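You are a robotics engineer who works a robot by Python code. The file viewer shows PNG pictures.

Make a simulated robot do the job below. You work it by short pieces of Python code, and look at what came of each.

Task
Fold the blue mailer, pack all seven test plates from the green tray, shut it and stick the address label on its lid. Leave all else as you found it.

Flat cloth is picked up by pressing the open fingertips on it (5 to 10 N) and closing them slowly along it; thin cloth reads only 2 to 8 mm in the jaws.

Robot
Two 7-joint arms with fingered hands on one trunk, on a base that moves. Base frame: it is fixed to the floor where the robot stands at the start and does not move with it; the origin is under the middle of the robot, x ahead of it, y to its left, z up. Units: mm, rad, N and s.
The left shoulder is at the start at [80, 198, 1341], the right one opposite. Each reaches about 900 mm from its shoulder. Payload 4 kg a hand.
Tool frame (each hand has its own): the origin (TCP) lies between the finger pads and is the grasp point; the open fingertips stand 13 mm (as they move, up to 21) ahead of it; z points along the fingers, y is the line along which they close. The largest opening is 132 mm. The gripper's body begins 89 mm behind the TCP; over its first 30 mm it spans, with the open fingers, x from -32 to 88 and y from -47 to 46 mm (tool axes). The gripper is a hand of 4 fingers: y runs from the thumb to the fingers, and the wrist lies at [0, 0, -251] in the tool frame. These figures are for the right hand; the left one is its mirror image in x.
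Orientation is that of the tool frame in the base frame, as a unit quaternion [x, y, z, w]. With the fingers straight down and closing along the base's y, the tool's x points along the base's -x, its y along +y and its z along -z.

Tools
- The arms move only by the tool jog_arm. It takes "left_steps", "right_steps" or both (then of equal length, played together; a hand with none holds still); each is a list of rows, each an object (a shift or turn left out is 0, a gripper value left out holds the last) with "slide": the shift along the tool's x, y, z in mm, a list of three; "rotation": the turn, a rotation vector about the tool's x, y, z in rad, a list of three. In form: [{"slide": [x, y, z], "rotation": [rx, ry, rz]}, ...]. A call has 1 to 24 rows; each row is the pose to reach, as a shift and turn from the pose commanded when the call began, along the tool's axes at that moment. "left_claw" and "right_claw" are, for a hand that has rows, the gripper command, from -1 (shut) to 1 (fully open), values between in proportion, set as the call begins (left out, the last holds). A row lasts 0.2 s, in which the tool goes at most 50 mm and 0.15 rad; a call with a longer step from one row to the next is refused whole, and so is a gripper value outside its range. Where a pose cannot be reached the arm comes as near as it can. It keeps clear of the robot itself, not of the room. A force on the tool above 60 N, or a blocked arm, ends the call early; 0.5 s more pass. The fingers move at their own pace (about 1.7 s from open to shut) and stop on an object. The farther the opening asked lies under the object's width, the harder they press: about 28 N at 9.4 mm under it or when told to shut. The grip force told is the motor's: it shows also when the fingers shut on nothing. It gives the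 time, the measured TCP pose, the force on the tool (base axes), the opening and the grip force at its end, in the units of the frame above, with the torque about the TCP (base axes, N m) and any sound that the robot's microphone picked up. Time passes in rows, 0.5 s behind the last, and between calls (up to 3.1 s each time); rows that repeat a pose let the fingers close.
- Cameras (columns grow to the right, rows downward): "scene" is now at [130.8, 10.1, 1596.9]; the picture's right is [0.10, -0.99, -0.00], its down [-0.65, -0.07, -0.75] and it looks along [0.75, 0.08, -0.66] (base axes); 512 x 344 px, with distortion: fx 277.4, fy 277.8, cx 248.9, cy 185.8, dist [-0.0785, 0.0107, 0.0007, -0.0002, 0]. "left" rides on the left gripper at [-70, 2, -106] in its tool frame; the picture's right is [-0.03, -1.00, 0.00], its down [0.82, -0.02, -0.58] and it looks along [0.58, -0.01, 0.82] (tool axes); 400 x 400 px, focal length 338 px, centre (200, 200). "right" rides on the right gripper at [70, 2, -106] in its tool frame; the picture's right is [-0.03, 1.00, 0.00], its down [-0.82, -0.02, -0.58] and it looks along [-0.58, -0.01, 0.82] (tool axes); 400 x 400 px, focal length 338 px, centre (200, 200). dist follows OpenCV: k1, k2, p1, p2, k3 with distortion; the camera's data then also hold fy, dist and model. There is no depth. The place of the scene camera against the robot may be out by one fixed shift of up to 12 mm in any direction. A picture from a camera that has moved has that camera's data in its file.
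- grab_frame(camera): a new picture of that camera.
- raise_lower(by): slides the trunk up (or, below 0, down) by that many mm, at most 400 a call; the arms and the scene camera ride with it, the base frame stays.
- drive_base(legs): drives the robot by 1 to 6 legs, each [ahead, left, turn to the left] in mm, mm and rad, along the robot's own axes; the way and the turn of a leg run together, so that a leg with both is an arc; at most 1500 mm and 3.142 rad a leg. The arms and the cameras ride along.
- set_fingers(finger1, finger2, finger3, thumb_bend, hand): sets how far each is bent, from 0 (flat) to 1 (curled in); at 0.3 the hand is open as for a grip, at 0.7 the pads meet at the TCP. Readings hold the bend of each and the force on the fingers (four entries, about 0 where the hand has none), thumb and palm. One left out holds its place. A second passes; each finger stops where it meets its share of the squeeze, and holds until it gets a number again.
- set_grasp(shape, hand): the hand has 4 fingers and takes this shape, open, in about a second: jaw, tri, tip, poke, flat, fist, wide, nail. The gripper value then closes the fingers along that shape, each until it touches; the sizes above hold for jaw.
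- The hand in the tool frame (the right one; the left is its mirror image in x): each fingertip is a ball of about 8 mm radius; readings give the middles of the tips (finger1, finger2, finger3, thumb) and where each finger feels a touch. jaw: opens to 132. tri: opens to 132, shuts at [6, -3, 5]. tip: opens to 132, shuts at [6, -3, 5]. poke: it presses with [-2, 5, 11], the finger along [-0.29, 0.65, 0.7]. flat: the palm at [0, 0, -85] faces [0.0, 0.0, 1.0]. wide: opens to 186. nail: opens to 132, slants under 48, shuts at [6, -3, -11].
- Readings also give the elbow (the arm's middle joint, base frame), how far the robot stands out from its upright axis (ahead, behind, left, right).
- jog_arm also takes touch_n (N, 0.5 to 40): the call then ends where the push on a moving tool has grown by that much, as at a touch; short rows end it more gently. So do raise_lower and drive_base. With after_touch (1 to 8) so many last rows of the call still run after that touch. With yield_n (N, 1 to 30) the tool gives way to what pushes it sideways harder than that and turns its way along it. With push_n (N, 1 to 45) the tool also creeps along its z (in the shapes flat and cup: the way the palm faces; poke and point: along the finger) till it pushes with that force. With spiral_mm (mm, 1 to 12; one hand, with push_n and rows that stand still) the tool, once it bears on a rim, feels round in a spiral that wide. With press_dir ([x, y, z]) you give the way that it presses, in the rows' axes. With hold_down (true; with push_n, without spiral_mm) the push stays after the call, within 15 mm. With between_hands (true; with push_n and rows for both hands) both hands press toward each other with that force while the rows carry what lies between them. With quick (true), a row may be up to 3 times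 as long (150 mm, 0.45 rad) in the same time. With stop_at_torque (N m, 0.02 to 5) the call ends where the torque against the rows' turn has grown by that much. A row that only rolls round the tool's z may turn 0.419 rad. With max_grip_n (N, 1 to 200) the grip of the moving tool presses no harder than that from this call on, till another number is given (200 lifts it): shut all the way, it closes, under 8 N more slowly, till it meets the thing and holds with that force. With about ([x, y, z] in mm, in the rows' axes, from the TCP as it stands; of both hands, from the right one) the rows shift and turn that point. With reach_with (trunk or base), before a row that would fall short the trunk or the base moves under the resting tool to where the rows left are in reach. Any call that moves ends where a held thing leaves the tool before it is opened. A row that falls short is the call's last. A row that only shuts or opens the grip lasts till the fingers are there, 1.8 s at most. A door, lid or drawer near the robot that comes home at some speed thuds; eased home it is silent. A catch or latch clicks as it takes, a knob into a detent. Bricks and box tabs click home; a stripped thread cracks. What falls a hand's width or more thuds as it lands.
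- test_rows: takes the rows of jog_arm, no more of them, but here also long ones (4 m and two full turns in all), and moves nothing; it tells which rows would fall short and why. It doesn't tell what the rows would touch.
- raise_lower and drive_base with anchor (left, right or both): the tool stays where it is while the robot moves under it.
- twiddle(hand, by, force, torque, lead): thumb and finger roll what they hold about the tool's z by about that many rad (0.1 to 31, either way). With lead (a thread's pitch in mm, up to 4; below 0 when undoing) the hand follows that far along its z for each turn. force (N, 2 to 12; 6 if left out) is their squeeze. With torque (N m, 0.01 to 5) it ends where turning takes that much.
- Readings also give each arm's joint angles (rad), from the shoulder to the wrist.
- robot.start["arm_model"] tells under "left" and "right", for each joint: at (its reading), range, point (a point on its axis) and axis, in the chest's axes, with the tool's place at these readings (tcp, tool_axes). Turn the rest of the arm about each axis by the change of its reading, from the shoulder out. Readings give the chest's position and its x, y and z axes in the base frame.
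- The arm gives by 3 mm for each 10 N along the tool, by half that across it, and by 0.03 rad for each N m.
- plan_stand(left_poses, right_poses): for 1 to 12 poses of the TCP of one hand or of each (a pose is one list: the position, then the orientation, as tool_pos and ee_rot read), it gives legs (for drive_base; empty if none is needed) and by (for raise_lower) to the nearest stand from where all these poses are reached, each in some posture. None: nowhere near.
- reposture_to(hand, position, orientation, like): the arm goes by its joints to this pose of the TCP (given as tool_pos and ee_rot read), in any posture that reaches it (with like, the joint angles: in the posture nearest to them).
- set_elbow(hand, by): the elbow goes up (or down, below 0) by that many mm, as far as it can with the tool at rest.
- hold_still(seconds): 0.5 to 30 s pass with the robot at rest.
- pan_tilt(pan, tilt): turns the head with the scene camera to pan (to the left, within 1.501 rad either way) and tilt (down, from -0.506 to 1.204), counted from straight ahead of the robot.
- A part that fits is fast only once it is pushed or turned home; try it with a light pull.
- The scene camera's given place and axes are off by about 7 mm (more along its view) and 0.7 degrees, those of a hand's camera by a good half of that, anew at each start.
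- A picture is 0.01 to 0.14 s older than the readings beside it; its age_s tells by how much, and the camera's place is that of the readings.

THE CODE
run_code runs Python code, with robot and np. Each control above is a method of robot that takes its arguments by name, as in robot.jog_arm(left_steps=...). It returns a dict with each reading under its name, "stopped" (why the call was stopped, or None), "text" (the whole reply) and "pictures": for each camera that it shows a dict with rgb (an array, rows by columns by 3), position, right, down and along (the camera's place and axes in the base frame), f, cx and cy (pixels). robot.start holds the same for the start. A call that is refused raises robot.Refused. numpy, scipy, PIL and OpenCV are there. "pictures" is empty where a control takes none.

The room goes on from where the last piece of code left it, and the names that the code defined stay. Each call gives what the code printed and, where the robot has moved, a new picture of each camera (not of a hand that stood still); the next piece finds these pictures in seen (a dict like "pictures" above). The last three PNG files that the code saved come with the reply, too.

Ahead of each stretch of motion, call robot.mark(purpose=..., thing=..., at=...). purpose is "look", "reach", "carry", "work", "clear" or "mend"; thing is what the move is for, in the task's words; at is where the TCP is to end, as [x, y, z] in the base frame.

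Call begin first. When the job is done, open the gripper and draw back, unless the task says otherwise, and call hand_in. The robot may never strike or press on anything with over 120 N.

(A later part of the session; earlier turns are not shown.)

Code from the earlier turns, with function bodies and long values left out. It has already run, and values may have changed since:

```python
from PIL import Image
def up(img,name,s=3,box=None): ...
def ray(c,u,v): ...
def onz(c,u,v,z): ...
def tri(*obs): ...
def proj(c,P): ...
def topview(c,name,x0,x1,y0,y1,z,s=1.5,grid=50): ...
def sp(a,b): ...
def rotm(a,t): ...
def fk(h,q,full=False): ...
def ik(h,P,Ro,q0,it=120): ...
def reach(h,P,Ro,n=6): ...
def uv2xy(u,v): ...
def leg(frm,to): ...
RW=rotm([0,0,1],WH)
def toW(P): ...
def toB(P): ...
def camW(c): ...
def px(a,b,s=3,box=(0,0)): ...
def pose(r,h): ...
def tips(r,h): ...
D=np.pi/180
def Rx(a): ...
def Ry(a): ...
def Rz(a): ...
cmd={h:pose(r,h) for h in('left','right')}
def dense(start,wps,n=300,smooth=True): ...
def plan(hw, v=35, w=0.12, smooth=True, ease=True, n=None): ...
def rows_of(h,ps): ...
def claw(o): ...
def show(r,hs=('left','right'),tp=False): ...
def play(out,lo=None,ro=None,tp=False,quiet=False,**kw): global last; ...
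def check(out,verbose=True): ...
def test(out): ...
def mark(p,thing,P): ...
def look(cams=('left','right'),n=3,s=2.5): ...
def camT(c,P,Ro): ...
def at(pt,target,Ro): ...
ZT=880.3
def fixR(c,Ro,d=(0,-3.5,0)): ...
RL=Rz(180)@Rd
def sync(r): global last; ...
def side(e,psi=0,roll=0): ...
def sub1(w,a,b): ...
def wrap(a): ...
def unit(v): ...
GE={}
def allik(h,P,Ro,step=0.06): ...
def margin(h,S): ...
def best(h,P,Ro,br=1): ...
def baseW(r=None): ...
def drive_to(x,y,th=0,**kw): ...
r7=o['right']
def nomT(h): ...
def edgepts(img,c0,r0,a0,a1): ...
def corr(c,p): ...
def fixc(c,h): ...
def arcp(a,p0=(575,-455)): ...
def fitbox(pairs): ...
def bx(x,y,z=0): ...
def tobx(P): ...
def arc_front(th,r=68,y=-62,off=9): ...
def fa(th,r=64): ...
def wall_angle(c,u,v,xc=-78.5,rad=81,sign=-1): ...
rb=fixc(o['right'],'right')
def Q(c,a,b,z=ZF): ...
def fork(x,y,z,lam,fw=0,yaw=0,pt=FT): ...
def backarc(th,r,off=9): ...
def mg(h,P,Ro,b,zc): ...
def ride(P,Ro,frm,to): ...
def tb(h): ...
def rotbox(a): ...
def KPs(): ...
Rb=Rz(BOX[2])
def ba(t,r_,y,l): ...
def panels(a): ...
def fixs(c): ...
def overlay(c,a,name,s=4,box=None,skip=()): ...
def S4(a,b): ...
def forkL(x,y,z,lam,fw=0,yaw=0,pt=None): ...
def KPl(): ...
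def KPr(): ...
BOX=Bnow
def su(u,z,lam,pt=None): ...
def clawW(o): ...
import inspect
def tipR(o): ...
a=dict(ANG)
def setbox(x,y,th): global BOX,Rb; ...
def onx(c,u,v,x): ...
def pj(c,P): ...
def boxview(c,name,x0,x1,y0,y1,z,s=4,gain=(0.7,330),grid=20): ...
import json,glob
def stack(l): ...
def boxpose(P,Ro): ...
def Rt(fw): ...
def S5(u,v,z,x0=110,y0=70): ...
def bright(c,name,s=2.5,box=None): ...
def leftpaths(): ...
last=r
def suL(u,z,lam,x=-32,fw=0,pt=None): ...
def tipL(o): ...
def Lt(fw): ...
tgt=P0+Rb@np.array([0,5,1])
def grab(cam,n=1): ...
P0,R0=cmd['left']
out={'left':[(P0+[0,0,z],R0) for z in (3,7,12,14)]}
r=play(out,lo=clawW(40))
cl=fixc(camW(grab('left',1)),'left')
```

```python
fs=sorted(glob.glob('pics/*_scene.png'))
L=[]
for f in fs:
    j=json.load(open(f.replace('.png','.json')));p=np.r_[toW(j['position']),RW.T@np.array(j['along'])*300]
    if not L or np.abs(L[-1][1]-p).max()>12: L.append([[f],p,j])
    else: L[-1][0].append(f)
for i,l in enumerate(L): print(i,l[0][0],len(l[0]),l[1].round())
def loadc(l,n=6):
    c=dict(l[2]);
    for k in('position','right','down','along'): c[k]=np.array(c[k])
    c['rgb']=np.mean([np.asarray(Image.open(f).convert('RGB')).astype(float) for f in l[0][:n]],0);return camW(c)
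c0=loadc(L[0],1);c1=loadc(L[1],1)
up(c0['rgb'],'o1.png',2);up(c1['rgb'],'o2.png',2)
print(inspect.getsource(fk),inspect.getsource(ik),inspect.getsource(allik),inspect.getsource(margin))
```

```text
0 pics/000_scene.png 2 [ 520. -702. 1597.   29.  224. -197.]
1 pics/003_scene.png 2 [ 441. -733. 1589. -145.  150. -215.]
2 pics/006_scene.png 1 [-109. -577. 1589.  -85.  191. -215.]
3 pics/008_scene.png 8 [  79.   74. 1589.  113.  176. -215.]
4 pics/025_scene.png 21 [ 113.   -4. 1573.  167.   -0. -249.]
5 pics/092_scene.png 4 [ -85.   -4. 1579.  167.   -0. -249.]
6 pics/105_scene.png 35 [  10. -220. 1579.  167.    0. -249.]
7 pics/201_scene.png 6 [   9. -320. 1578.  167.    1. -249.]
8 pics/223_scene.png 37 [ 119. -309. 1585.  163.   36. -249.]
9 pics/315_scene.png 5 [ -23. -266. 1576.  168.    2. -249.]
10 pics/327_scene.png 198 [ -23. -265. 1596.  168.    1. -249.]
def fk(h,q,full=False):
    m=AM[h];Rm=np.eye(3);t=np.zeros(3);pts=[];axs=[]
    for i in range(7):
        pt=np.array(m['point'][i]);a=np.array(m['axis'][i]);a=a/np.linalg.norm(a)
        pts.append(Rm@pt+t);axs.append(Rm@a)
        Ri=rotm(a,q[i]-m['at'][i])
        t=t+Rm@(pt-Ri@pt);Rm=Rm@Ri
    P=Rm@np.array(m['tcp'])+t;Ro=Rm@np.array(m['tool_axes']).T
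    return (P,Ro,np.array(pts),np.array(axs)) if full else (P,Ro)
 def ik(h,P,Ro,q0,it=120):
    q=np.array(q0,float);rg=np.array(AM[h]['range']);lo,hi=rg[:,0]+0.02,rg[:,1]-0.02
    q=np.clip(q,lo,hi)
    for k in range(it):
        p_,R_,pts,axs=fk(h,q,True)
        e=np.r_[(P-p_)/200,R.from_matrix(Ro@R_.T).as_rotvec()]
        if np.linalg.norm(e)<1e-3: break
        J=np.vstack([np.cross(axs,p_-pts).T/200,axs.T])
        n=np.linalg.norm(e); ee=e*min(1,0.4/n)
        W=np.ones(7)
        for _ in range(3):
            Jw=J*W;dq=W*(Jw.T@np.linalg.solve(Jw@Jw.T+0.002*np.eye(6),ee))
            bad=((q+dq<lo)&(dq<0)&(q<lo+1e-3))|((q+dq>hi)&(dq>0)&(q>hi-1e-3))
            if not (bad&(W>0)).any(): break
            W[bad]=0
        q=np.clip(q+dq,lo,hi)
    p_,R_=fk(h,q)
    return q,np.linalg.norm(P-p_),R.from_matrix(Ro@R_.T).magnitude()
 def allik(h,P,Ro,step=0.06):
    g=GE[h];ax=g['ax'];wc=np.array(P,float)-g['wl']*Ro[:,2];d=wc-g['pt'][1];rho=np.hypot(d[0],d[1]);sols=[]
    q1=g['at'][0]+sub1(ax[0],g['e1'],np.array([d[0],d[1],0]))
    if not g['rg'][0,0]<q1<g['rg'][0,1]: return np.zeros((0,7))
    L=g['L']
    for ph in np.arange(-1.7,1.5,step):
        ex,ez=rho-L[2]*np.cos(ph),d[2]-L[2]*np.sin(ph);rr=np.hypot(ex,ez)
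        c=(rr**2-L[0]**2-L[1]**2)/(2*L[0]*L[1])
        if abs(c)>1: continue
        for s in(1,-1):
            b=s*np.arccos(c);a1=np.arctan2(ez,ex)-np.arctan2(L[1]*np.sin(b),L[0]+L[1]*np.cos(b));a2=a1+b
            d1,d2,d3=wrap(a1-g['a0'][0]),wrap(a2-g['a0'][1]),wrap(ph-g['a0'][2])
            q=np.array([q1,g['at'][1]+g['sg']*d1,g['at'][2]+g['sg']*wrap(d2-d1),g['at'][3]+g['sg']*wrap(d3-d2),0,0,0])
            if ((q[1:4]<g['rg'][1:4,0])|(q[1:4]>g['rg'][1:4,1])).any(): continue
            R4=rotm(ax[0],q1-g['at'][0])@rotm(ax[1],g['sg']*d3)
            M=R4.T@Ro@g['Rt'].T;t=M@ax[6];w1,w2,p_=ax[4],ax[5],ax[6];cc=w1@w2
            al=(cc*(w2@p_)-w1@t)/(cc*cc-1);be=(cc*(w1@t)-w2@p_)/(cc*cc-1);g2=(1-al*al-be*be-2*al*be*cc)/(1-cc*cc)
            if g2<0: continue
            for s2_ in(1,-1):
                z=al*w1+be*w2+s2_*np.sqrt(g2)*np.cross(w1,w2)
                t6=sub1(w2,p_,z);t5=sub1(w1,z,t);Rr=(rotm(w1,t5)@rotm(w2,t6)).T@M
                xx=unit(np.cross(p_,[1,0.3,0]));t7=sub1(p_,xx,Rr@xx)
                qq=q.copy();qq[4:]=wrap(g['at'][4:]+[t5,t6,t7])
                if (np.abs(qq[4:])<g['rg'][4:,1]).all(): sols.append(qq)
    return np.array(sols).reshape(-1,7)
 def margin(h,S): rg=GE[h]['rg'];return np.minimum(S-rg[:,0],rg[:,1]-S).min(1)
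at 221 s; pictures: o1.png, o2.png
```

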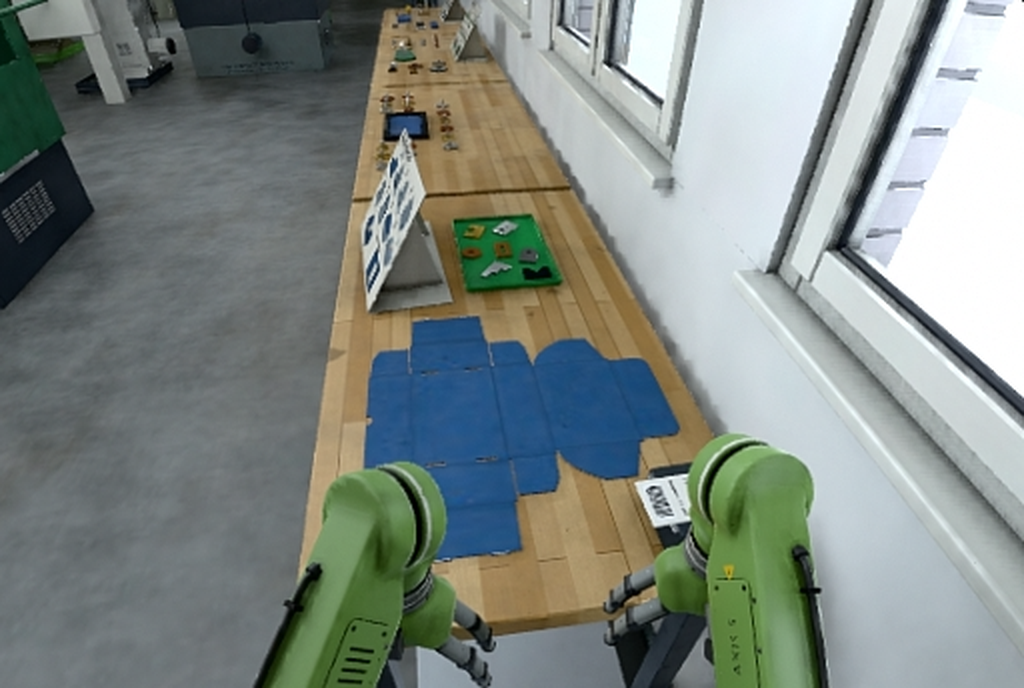

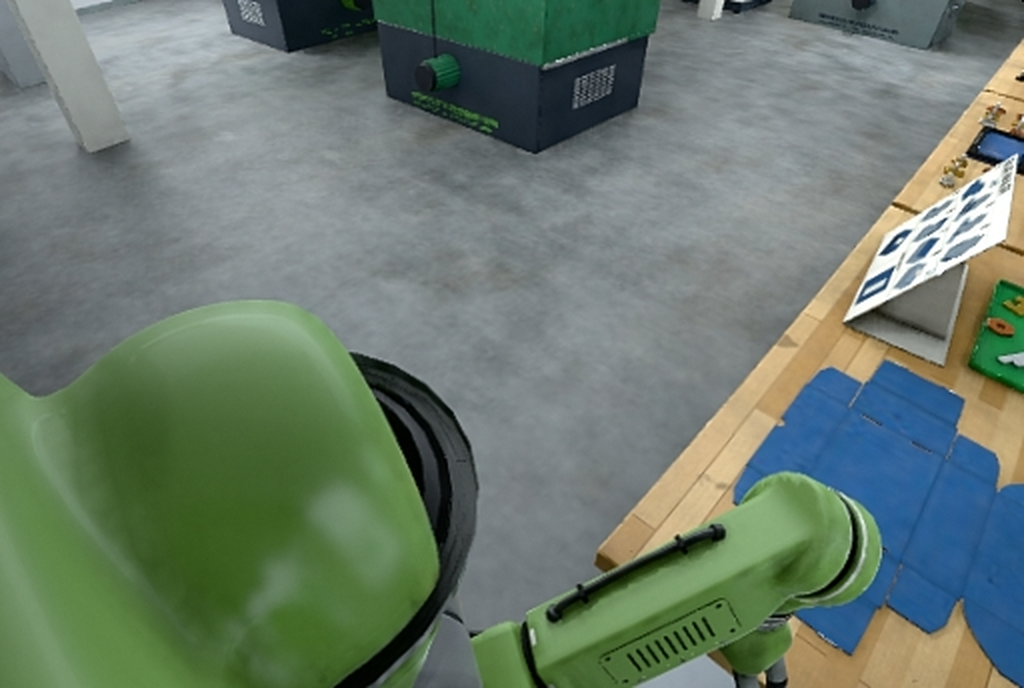

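```python
g=GE['left'];print({k:(np.round(v,2).tolist() if k not in('Rt',) else '') for k,v in g.items()})
c0=loadc(L[0],2);c3=loadc(L[3],8);c4=loadc(L[4],8)
topview(c0,'o1.png',540,900,330,820,ZT+8,s=2.2)
topview(c3,'o2.png',540,900,330,820,ZT+8,s=2.2)
topview(c4,'o3.png',540,900,330,820,ZT+8,s=2.2)
```

```text
{'pt': [[78.3, 197.6, 100.3], [78.4, 197.6, 0.2], [-47.1, 232.1, -105.8], [88.4, 194.9, -204.5], [188.2, 167.5, -193.4], [367.4, 118.3, -101.2], [367.5, 118.2, -171.2]], 'ax': [[-0.0, 0.0, 1.0], [-0.26, -0.96, -0.0], [-0.26, -0.96, -0.0], [-0.26, -0.96, -0.0], [-0.86, 0.24, -0.44], [-0.69, 0.52, 0.5], [-0.0, 0.0, 1.0]], 'Rt': '', 'e1': [0.96, -0.26, 0.0], 'L': [167.86, 171.71, 307.21], 'a0': [-2.46, -0.61, 0.34], 'sg': 1.0, 'at': [-0.27, -0.89, 1.63, 1.28, 1.95, 2.75, -2.5], 'rg': [[-1.87, 1.87], [-1.15, 2.16], [-0.45, 1.66], [0.03, 2.57], [-2.86, 2.86], [-2.86, 2.86], [-3.0, 3.0]], 'wl': 251.4}
at 221 s; pictures: o1.png, o2.png, o3.png
```

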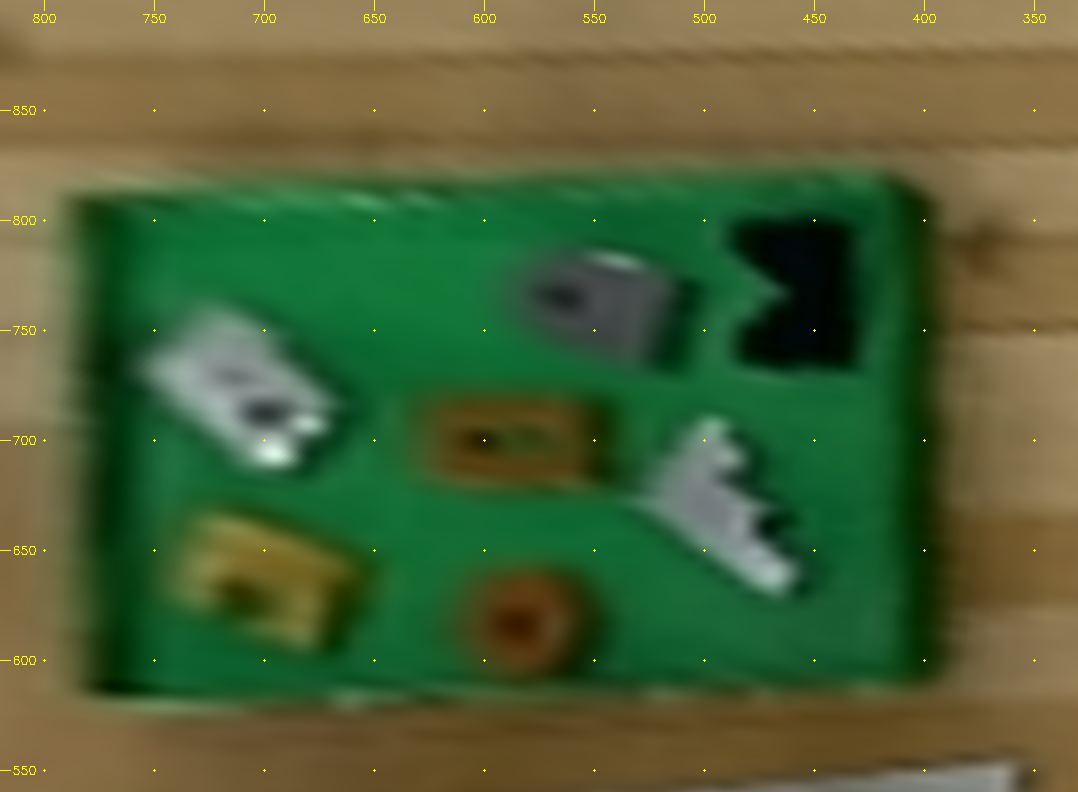

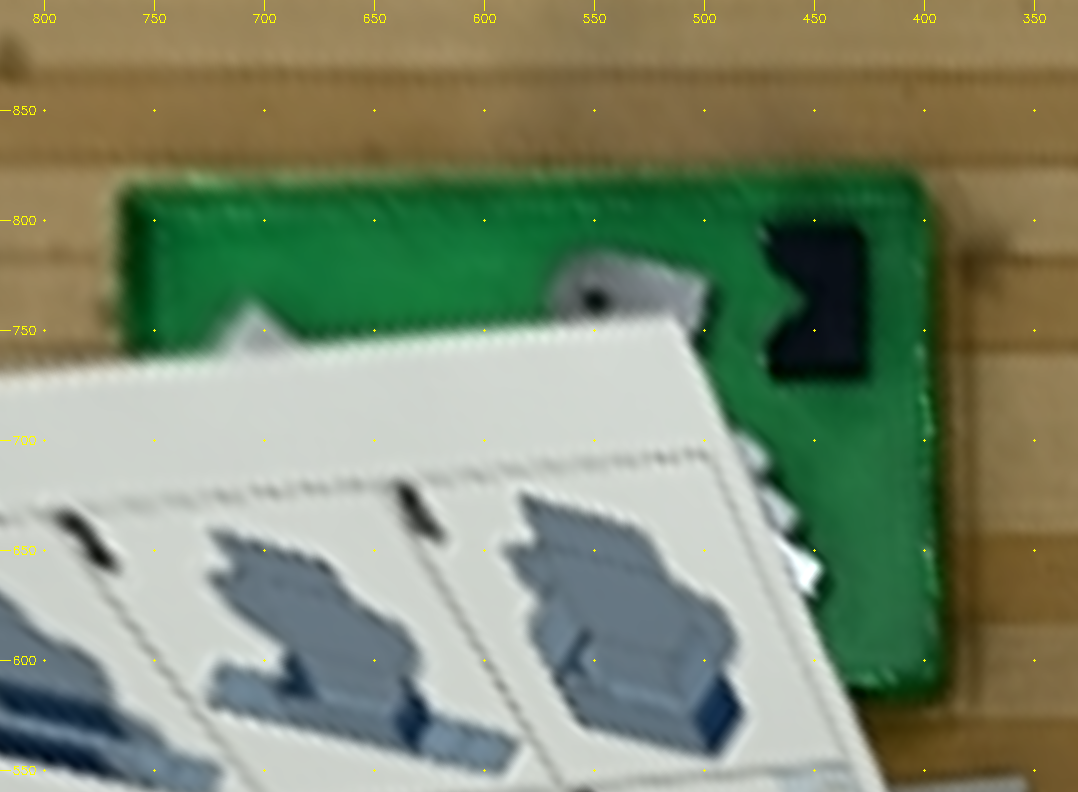

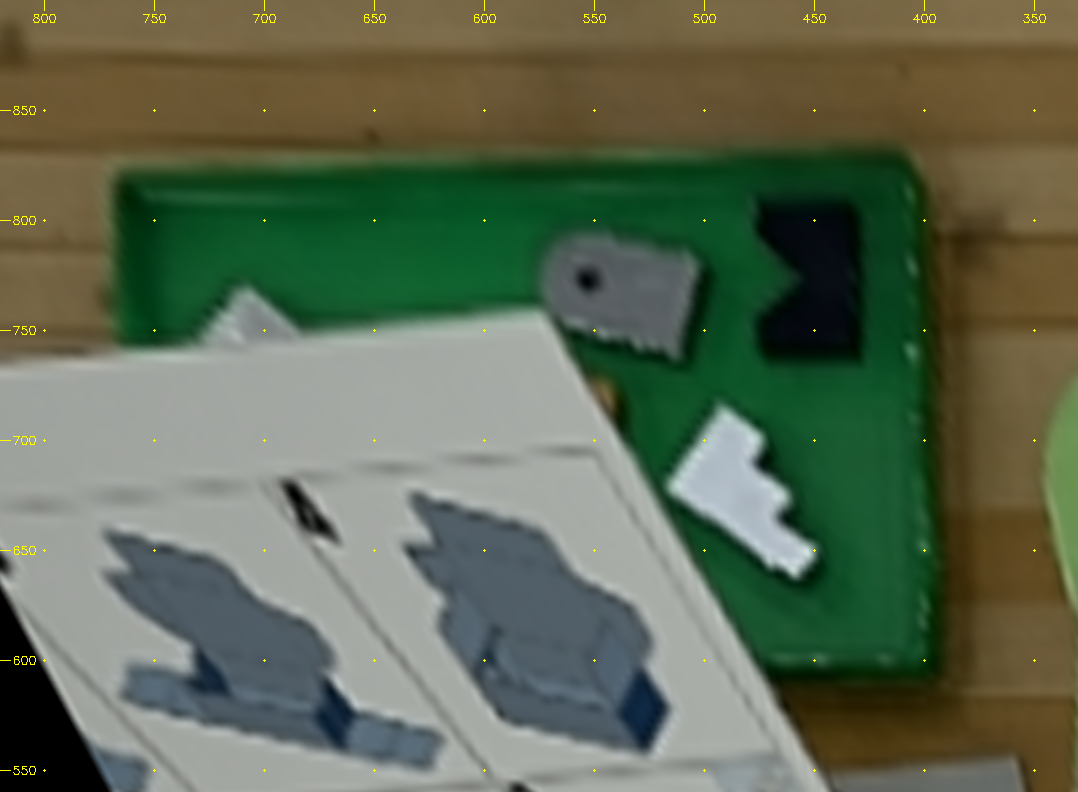

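```python
c4=loadc(L[4],4);c5=loadc(L[5],4);c6=loadc(L[6],3);c9=loadc(L[9],3)
W=Image.new('RGB',(1536,1032))
for i,c in enumerate([c4,c5,c6,c9]): W.paste(Image.fromarray(np.clip((c['rgb']/255)**0.7*290,0,255).astype(np.uint8)).resize((768,516),Image.LANCZOS),(i%2*768,i//2*516))
W.save('o1.png')
bright(r7,'o2.png');bright(rb,'o3.png')
print(r7['position'],rb['position'])
```

```text
[ 375.3 -594.9  993.4] [ 317.5 -424.  1031.2]
at 221 s; pictures: o1.png, o2.png, o3.png
```

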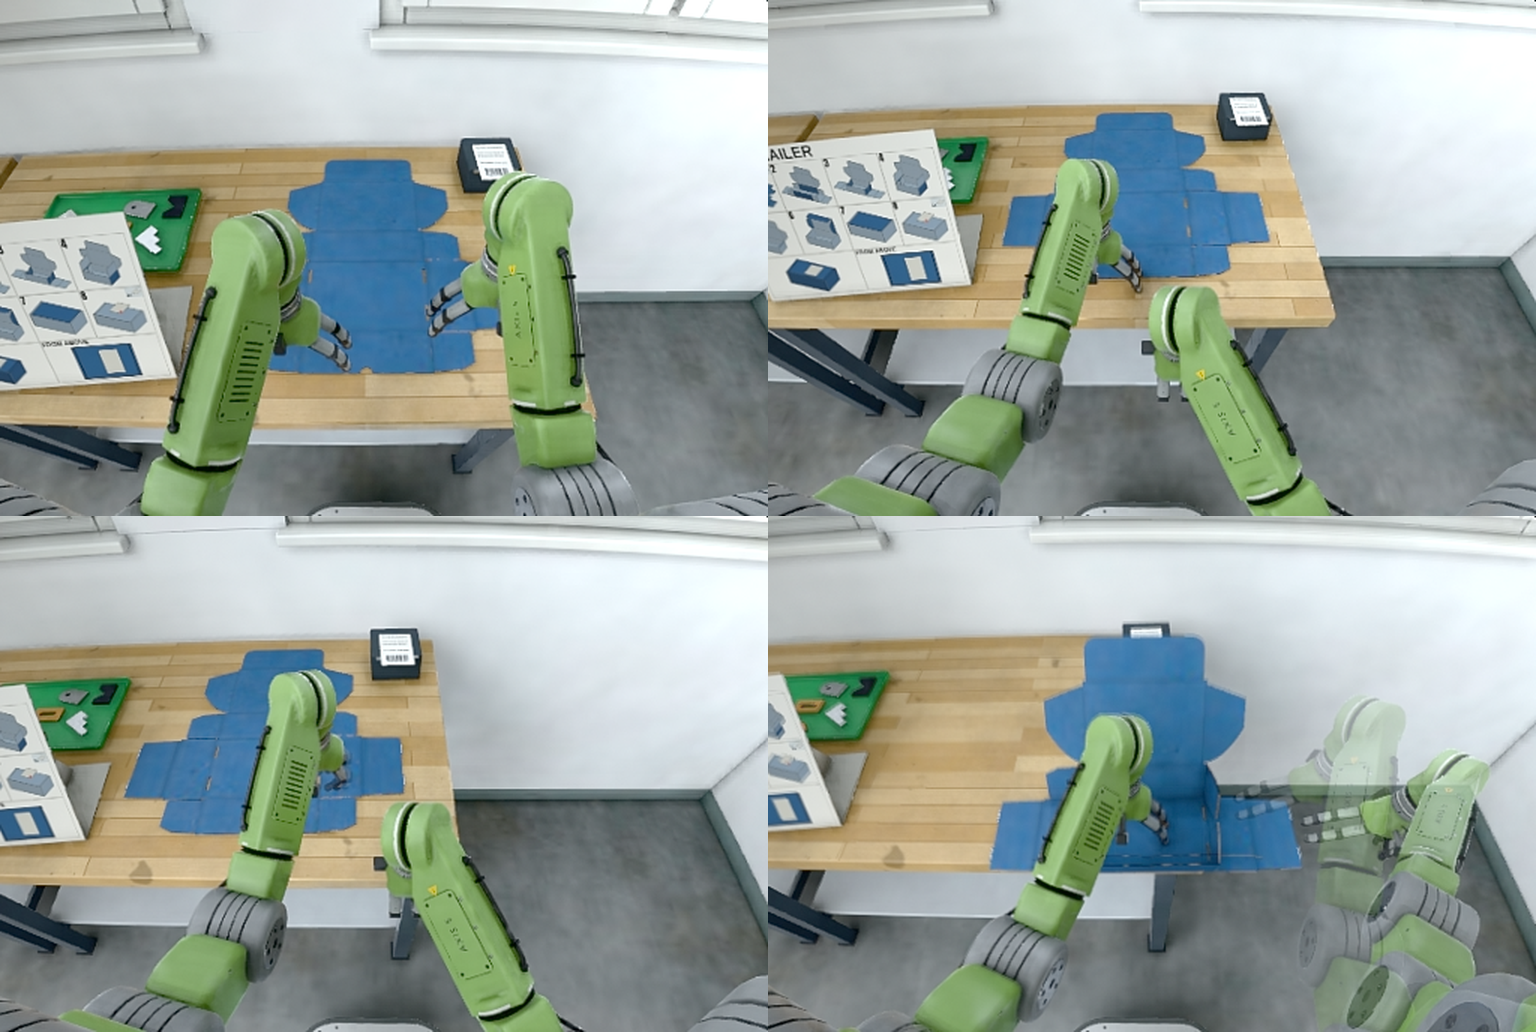

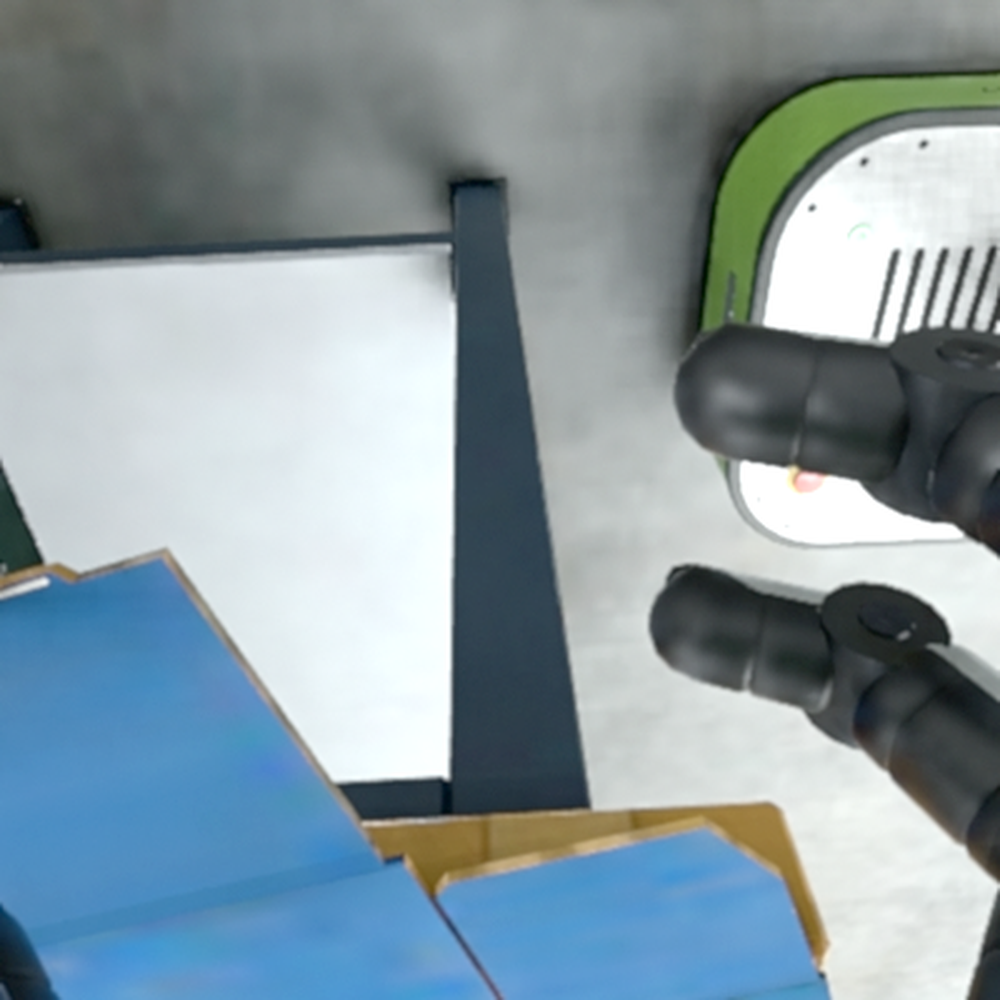

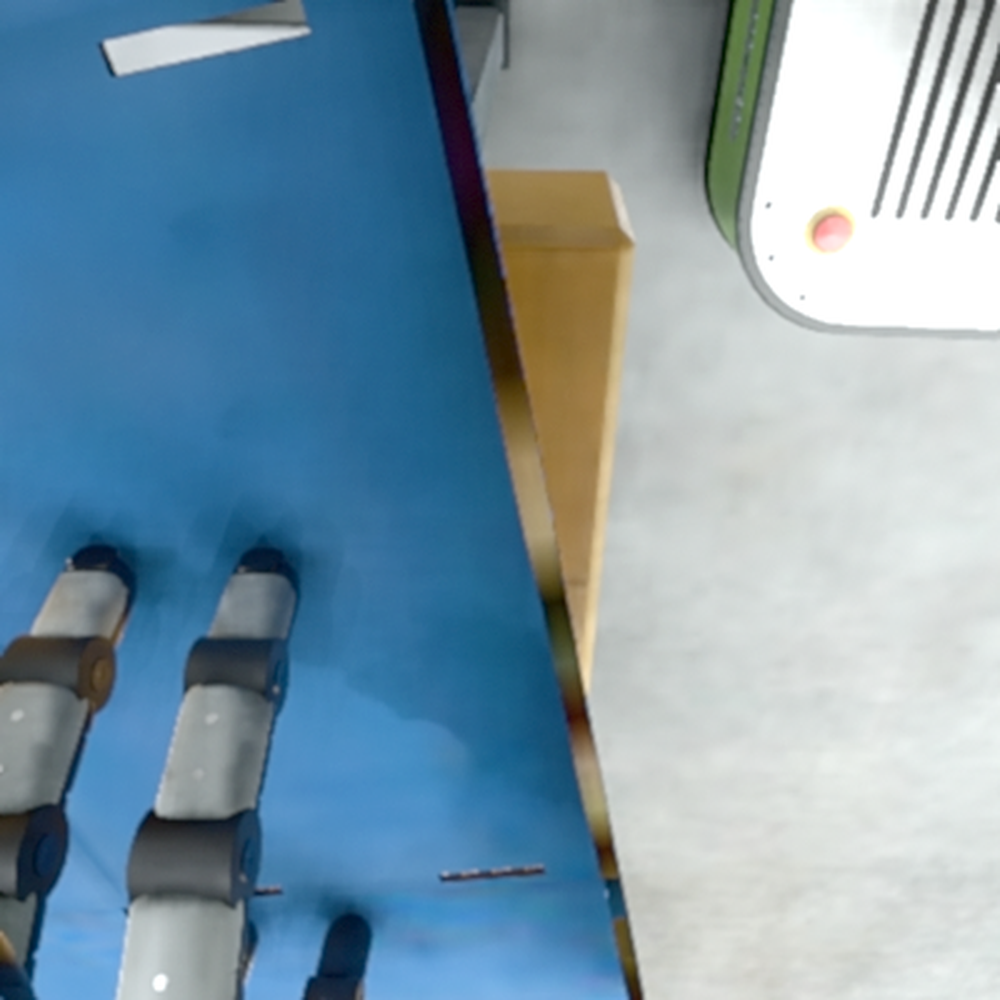

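```python
print('leg foot',Q(r7,507,180,0),Q(r7,452,185,0))
print('leg top',Q(r7,590,808,840),Q(r7,452,812,840))
print('leg foot scene',onz(c4,455/1.5,474/1.5,0),onz(c5,(1225-768)/1.5,392/1.5,0))
for z in (150,250,350): print('shelf',z,onz(c4,300/1.5,444/1.5,z),onz(c5,(1150-768)/1.5,384/1.5,z),Q(r7,452,245,z))
for z in (30,60,120):
    print('base rim',z,[Q(r7,*p,z).round()[:2].tolist() for p in [(995,72),(850,77),(790,97),(740,145),(714,200),(700,320)]])
for z in (250,300,350):
    print('base top',z,[Q(r7,*p,z).round()[:2].tolist() for p in [(995,112),(880,117),(800,175),(757,260),(728,480),(800,546),(950,541)]])
print(baseW(), L[8][1])
# card corners from two scene views
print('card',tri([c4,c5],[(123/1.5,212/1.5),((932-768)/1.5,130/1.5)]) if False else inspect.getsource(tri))
```

```text
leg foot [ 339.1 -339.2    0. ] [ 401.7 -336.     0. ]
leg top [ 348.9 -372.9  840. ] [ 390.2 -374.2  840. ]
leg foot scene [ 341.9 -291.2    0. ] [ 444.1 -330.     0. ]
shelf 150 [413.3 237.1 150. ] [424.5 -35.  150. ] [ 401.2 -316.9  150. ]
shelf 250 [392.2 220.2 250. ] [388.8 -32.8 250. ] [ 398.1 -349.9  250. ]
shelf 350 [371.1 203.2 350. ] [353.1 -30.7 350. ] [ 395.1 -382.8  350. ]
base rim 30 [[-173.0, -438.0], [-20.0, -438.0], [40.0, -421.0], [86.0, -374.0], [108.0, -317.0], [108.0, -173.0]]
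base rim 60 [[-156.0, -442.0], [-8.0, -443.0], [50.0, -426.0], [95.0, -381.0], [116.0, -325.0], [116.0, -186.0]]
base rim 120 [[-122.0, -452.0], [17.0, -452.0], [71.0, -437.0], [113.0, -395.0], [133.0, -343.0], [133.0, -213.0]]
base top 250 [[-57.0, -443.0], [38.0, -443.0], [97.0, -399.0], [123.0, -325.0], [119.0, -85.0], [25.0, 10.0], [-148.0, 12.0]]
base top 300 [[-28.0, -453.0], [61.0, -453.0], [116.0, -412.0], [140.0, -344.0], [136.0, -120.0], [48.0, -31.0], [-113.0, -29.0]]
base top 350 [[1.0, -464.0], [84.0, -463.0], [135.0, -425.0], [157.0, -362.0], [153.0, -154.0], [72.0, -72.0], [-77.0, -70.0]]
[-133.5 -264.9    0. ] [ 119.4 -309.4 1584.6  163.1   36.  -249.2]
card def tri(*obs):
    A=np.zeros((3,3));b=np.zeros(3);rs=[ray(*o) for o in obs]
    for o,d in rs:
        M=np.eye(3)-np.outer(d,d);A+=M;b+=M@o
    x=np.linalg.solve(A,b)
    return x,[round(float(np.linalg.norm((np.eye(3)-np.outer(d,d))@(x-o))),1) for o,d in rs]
at 221 s; pictures: none, as the robot has not moved
```

```python
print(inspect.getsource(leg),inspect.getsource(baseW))
b0=baseW();print(b0)
P0,R0=pose(last,'right');cmd['right']=(P0-[0,0,15],R0)
cmd['left']=(pose(last,'left')[0],cmd['left'][1])
Pl=cmd['left'][0]
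out=plan({'right':[(P0+[0,0,22],R0)],'left':[(Pl+Rb@[0,-1,0],cmd['left'][1])]},n=4,ease=False)
mark('reach','mailer',Pl)
r=play(out,lo=0,max_grip_n=10)
print(tb('left'),tb('right'))
```

```text
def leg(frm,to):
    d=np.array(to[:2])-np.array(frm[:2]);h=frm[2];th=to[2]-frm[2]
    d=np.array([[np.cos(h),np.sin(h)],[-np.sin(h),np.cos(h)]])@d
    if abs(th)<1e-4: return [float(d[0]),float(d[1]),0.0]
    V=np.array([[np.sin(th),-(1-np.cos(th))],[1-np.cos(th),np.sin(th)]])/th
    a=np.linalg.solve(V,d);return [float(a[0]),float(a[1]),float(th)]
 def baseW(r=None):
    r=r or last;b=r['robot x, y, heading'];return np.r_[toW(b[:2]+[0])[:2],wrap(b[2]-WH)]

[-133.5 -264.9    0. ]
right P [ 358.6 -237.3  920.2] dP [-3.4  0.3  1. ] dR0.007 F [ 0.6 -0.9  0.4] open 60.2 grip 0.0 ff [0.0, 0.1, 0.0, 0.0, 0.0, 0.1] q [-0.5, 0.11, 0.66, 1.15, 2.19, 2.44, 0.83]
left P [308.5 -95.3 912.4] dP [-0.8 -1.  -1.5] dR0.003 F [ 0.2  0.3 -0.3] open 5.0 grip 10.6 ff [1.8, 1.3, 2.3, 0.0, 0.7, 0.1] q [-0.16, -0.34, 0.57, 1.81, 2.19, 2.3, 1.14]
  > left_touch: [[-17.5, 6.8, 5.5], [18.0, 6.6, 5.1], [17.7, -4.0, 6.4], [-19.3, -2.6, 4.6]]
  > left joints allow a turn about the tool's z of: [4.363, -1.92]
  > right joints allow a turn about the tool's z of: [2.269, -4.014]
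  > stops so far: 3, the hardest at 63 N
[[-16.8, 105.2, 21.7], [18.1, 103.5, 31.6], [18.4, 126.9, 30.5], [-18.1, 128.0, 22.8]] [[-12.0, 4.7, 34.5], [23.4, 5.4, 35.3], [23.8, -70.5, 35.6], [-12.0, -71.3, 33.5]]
at 223 s; pictures: scene, right, left
```

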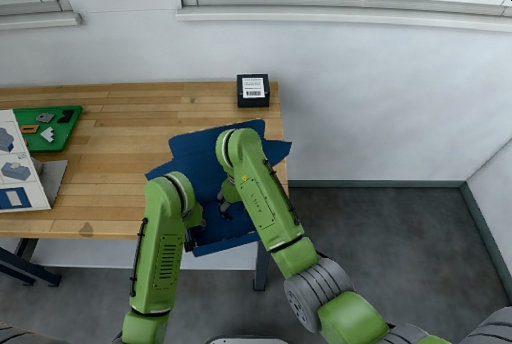

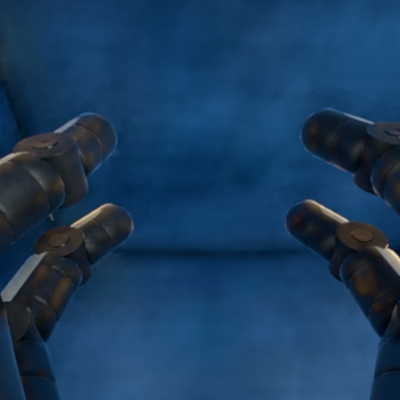

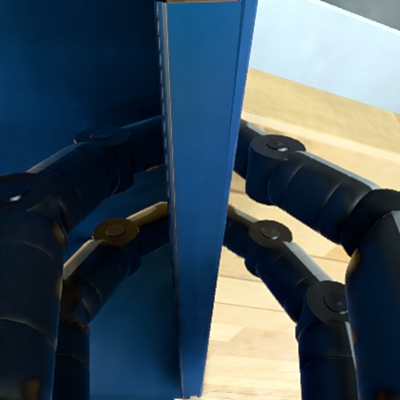

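```python
pl,Rl=boxpose(*pose(last,'left'))
b0=baseW();tgt=np.array([70,-90,-18*D])
dR=Rz((tgt[2]-b0[2])/D);Pn=np.r_[tgt[:2],0]+dR@(pose(last,'left')[0]-np.r_[b0[:2],0])
mark('carry','mailer',Pn)
r=drive_to(*tgt);show(r)
Pl,Ro=pose(r,'left');th=BOX[2]+(baseW()[2]-b0[2])/D;c=Pl-Rz(th)@pl;setbox(c[0],c[1],th);print(BOX)
a.update(sideL=90,rollL=180,lid=11,back=86,front=87)
cs=camW(grab('scene',5));overlay(cs,a,'o2.png',5,(110,70,310,270));up(cs['rgb'],'o1.png',5,(110,70,310,270))
```

```text
base [73.384, -90.573, -0.316] None
left P [546.5 -67.4 913.2] dP [0. 0. 0.] dR0.000 F [ 0.4  0.5 -0.3] open 5.5 grip 9.8 ff [9.3, 8.9, 9.3, 0.1, 9.2, 0.1] q [-0.15, -0.34, 0.57, 1.81, 2.2, 2.3, 1.14]
right P [ 548.5 -220.5  920.6] dP [0. 0. 0.] dR0.000 F [-0.9  0.   0.1] open 60.2 grip 0.1 ff [0.1, 0.1, 0.1, 0.0, 0.0, 0.0] q [-0.5, 0.11, 0.66, 1.15, 2.19, 2.44, 0.84]
  > left_touch: [[-18.2, 6.2, 5.2], [17.3, 7.3, 5.9], [18.2, -3.2, 5.2], [-19.5, -3.1, 4.6]]
  > stops so far: 3, the hardest at 63 N
[ 543.8 -185.    -1.7]
at 226 s; pictures: scene, right, left, o2.png, o1.png
```

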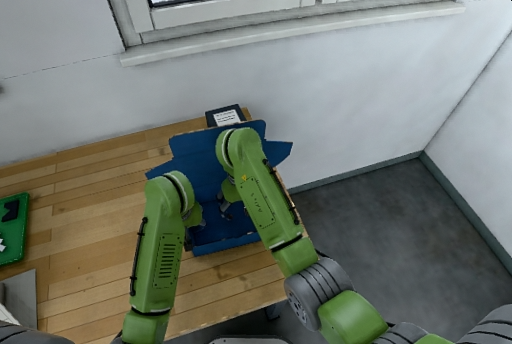

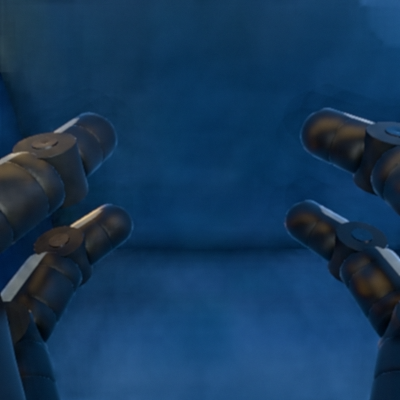

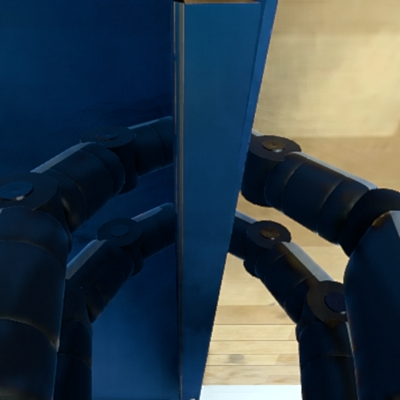

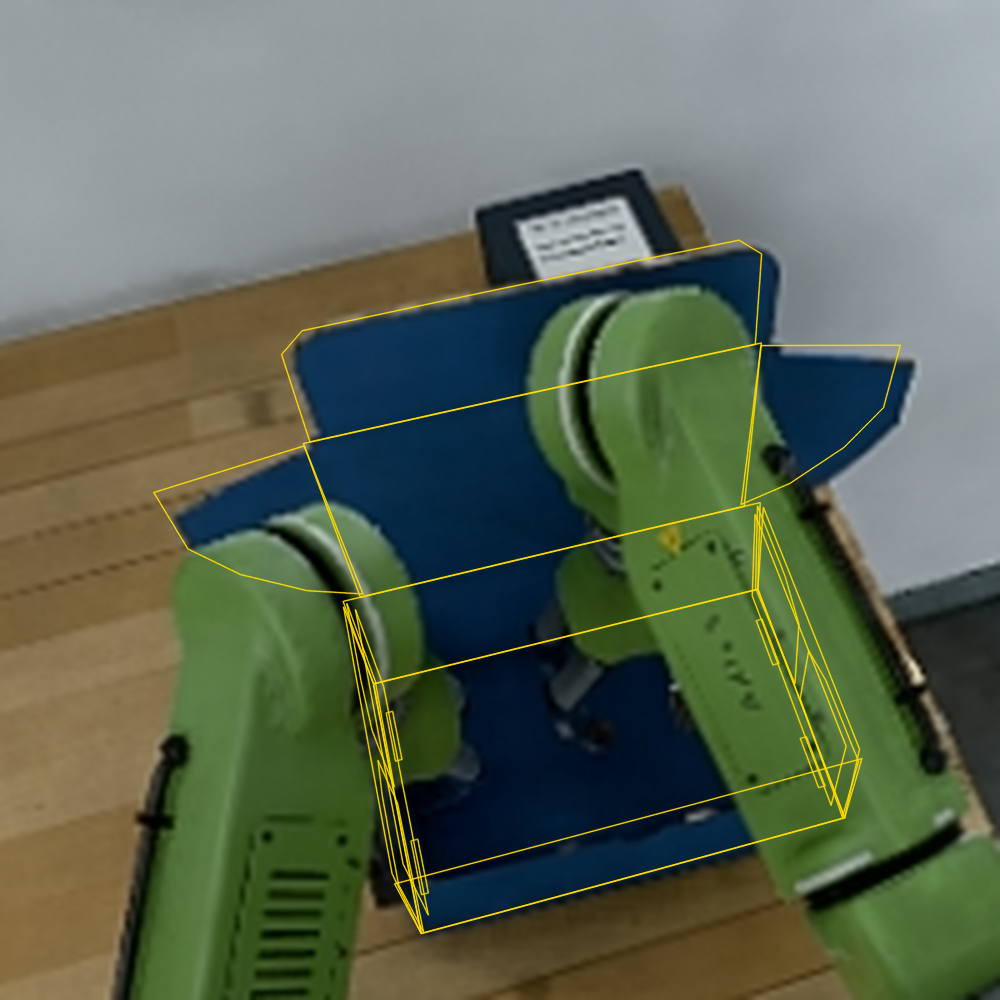

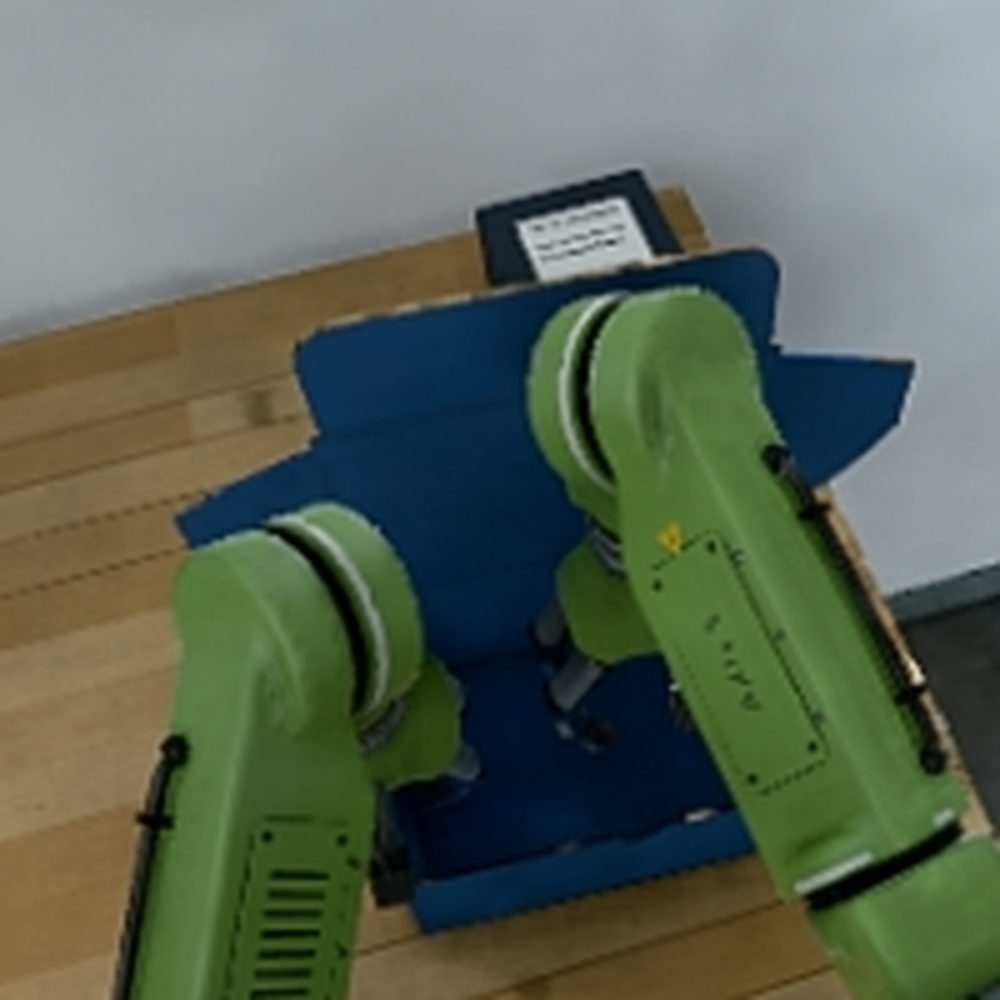

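```python
setbox(541,-186,-3.2)
P0,R0=cmd['right']
mark('work','floor of the mailer',P0-[0,0,24])
r=play({'right':[(P0-[0,0,12],R0),(P0-[0,0,21],R0)],'left':[cmd['left']]*2},lo=clawW(40),max_grip_n=28,quiet=True)
r=play({'right':[cmd['right']]*3},push_n=24,hold_down=True)
wl=[(bx(-4,120,80),Lt(14)),(bx(-8,150,122),Rb@Ry(-14)@Rx(-3)@RL),(bx(-12,215,135),Rb@Ry(-14)@Rx(-6)@RL)]
out=plan({'left':wl},v=32);check(out)
mark('reach','left dust flap of the mailer',wl[-1][0])
r=play(out);print(tb('left'),tb('right'))
cs=camW(grab('scene',6));overlay(cs,a,'o2.png',5,(110,70,310,270));up(cs['rgb'],'o1.png',5,(110,70,310,270))
cl=fixc(camW(grab('left',2)),'left');overlay(cl,a,'o3.png',2.5)
```

```text
right P [ 548.3 -220.4  896.4] dP [0. 0. 0.] dR0.000 F [-4.1 -1.6 22.1] open 60.8 grip 0.1 ff [10.0, 2.1, 2.4, 0.1, 7.5, 0.1] q [-0.49, 0.15, 0.57, 1.15, 2.27, 2.33, 0.91]
  > right_touch: [[22.7, 38.4, 13.2], [-14.3, 37.9, 14.4], [-14.8, -37.4, 14.1], [23.4, -43.7, 13.1]]
  > right joints allow a turn about the tool's z of: [2.094, -4.189]
  > stops so far: 3, the hardest at 63 N
left 7 rows, worst ik 0.0 q end [0.26, -0.57, 1.05, 1.79, 2.09, 2.72, 0.45]
left P [ 541.5   29.3 1013.9] dP [ 0.4 -0.1 -1.4] dR0.007 F [ 1.3 -0.5  0. ] open 40.4 grip 0.2 ff [0.0, 0.0, 0.0, 0.0, 0.0, 0.0] q [0.26, -0.57, 1.04, 1.8, 2.1, 2.72, 0.46]
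  > right_touch: [[23.2, 38.6, 14.0], -, [-14.2, -38.6, 13.3], [23.7, -40.7, 14.1]]
  > left joints allow a turn about the tool's z of: [0.349, -2.618]
  > stops so far: 3, the hardest at 63 N
[[-29.8, 186.5, 127.6], [6.4, 186.8, 135.8], [8.7, 242.0, 130.4], [-28.3, 241.9, 120.7]] [[-9.8, 2.3, 10.7], [26.0, 5.2, 12.3], [29.1, -70.6, 12.0], [-7.5, -71.2, 10.4]]
at 230 s; pictures: scene, right, left, o2.png, o1.png, o3.png
```

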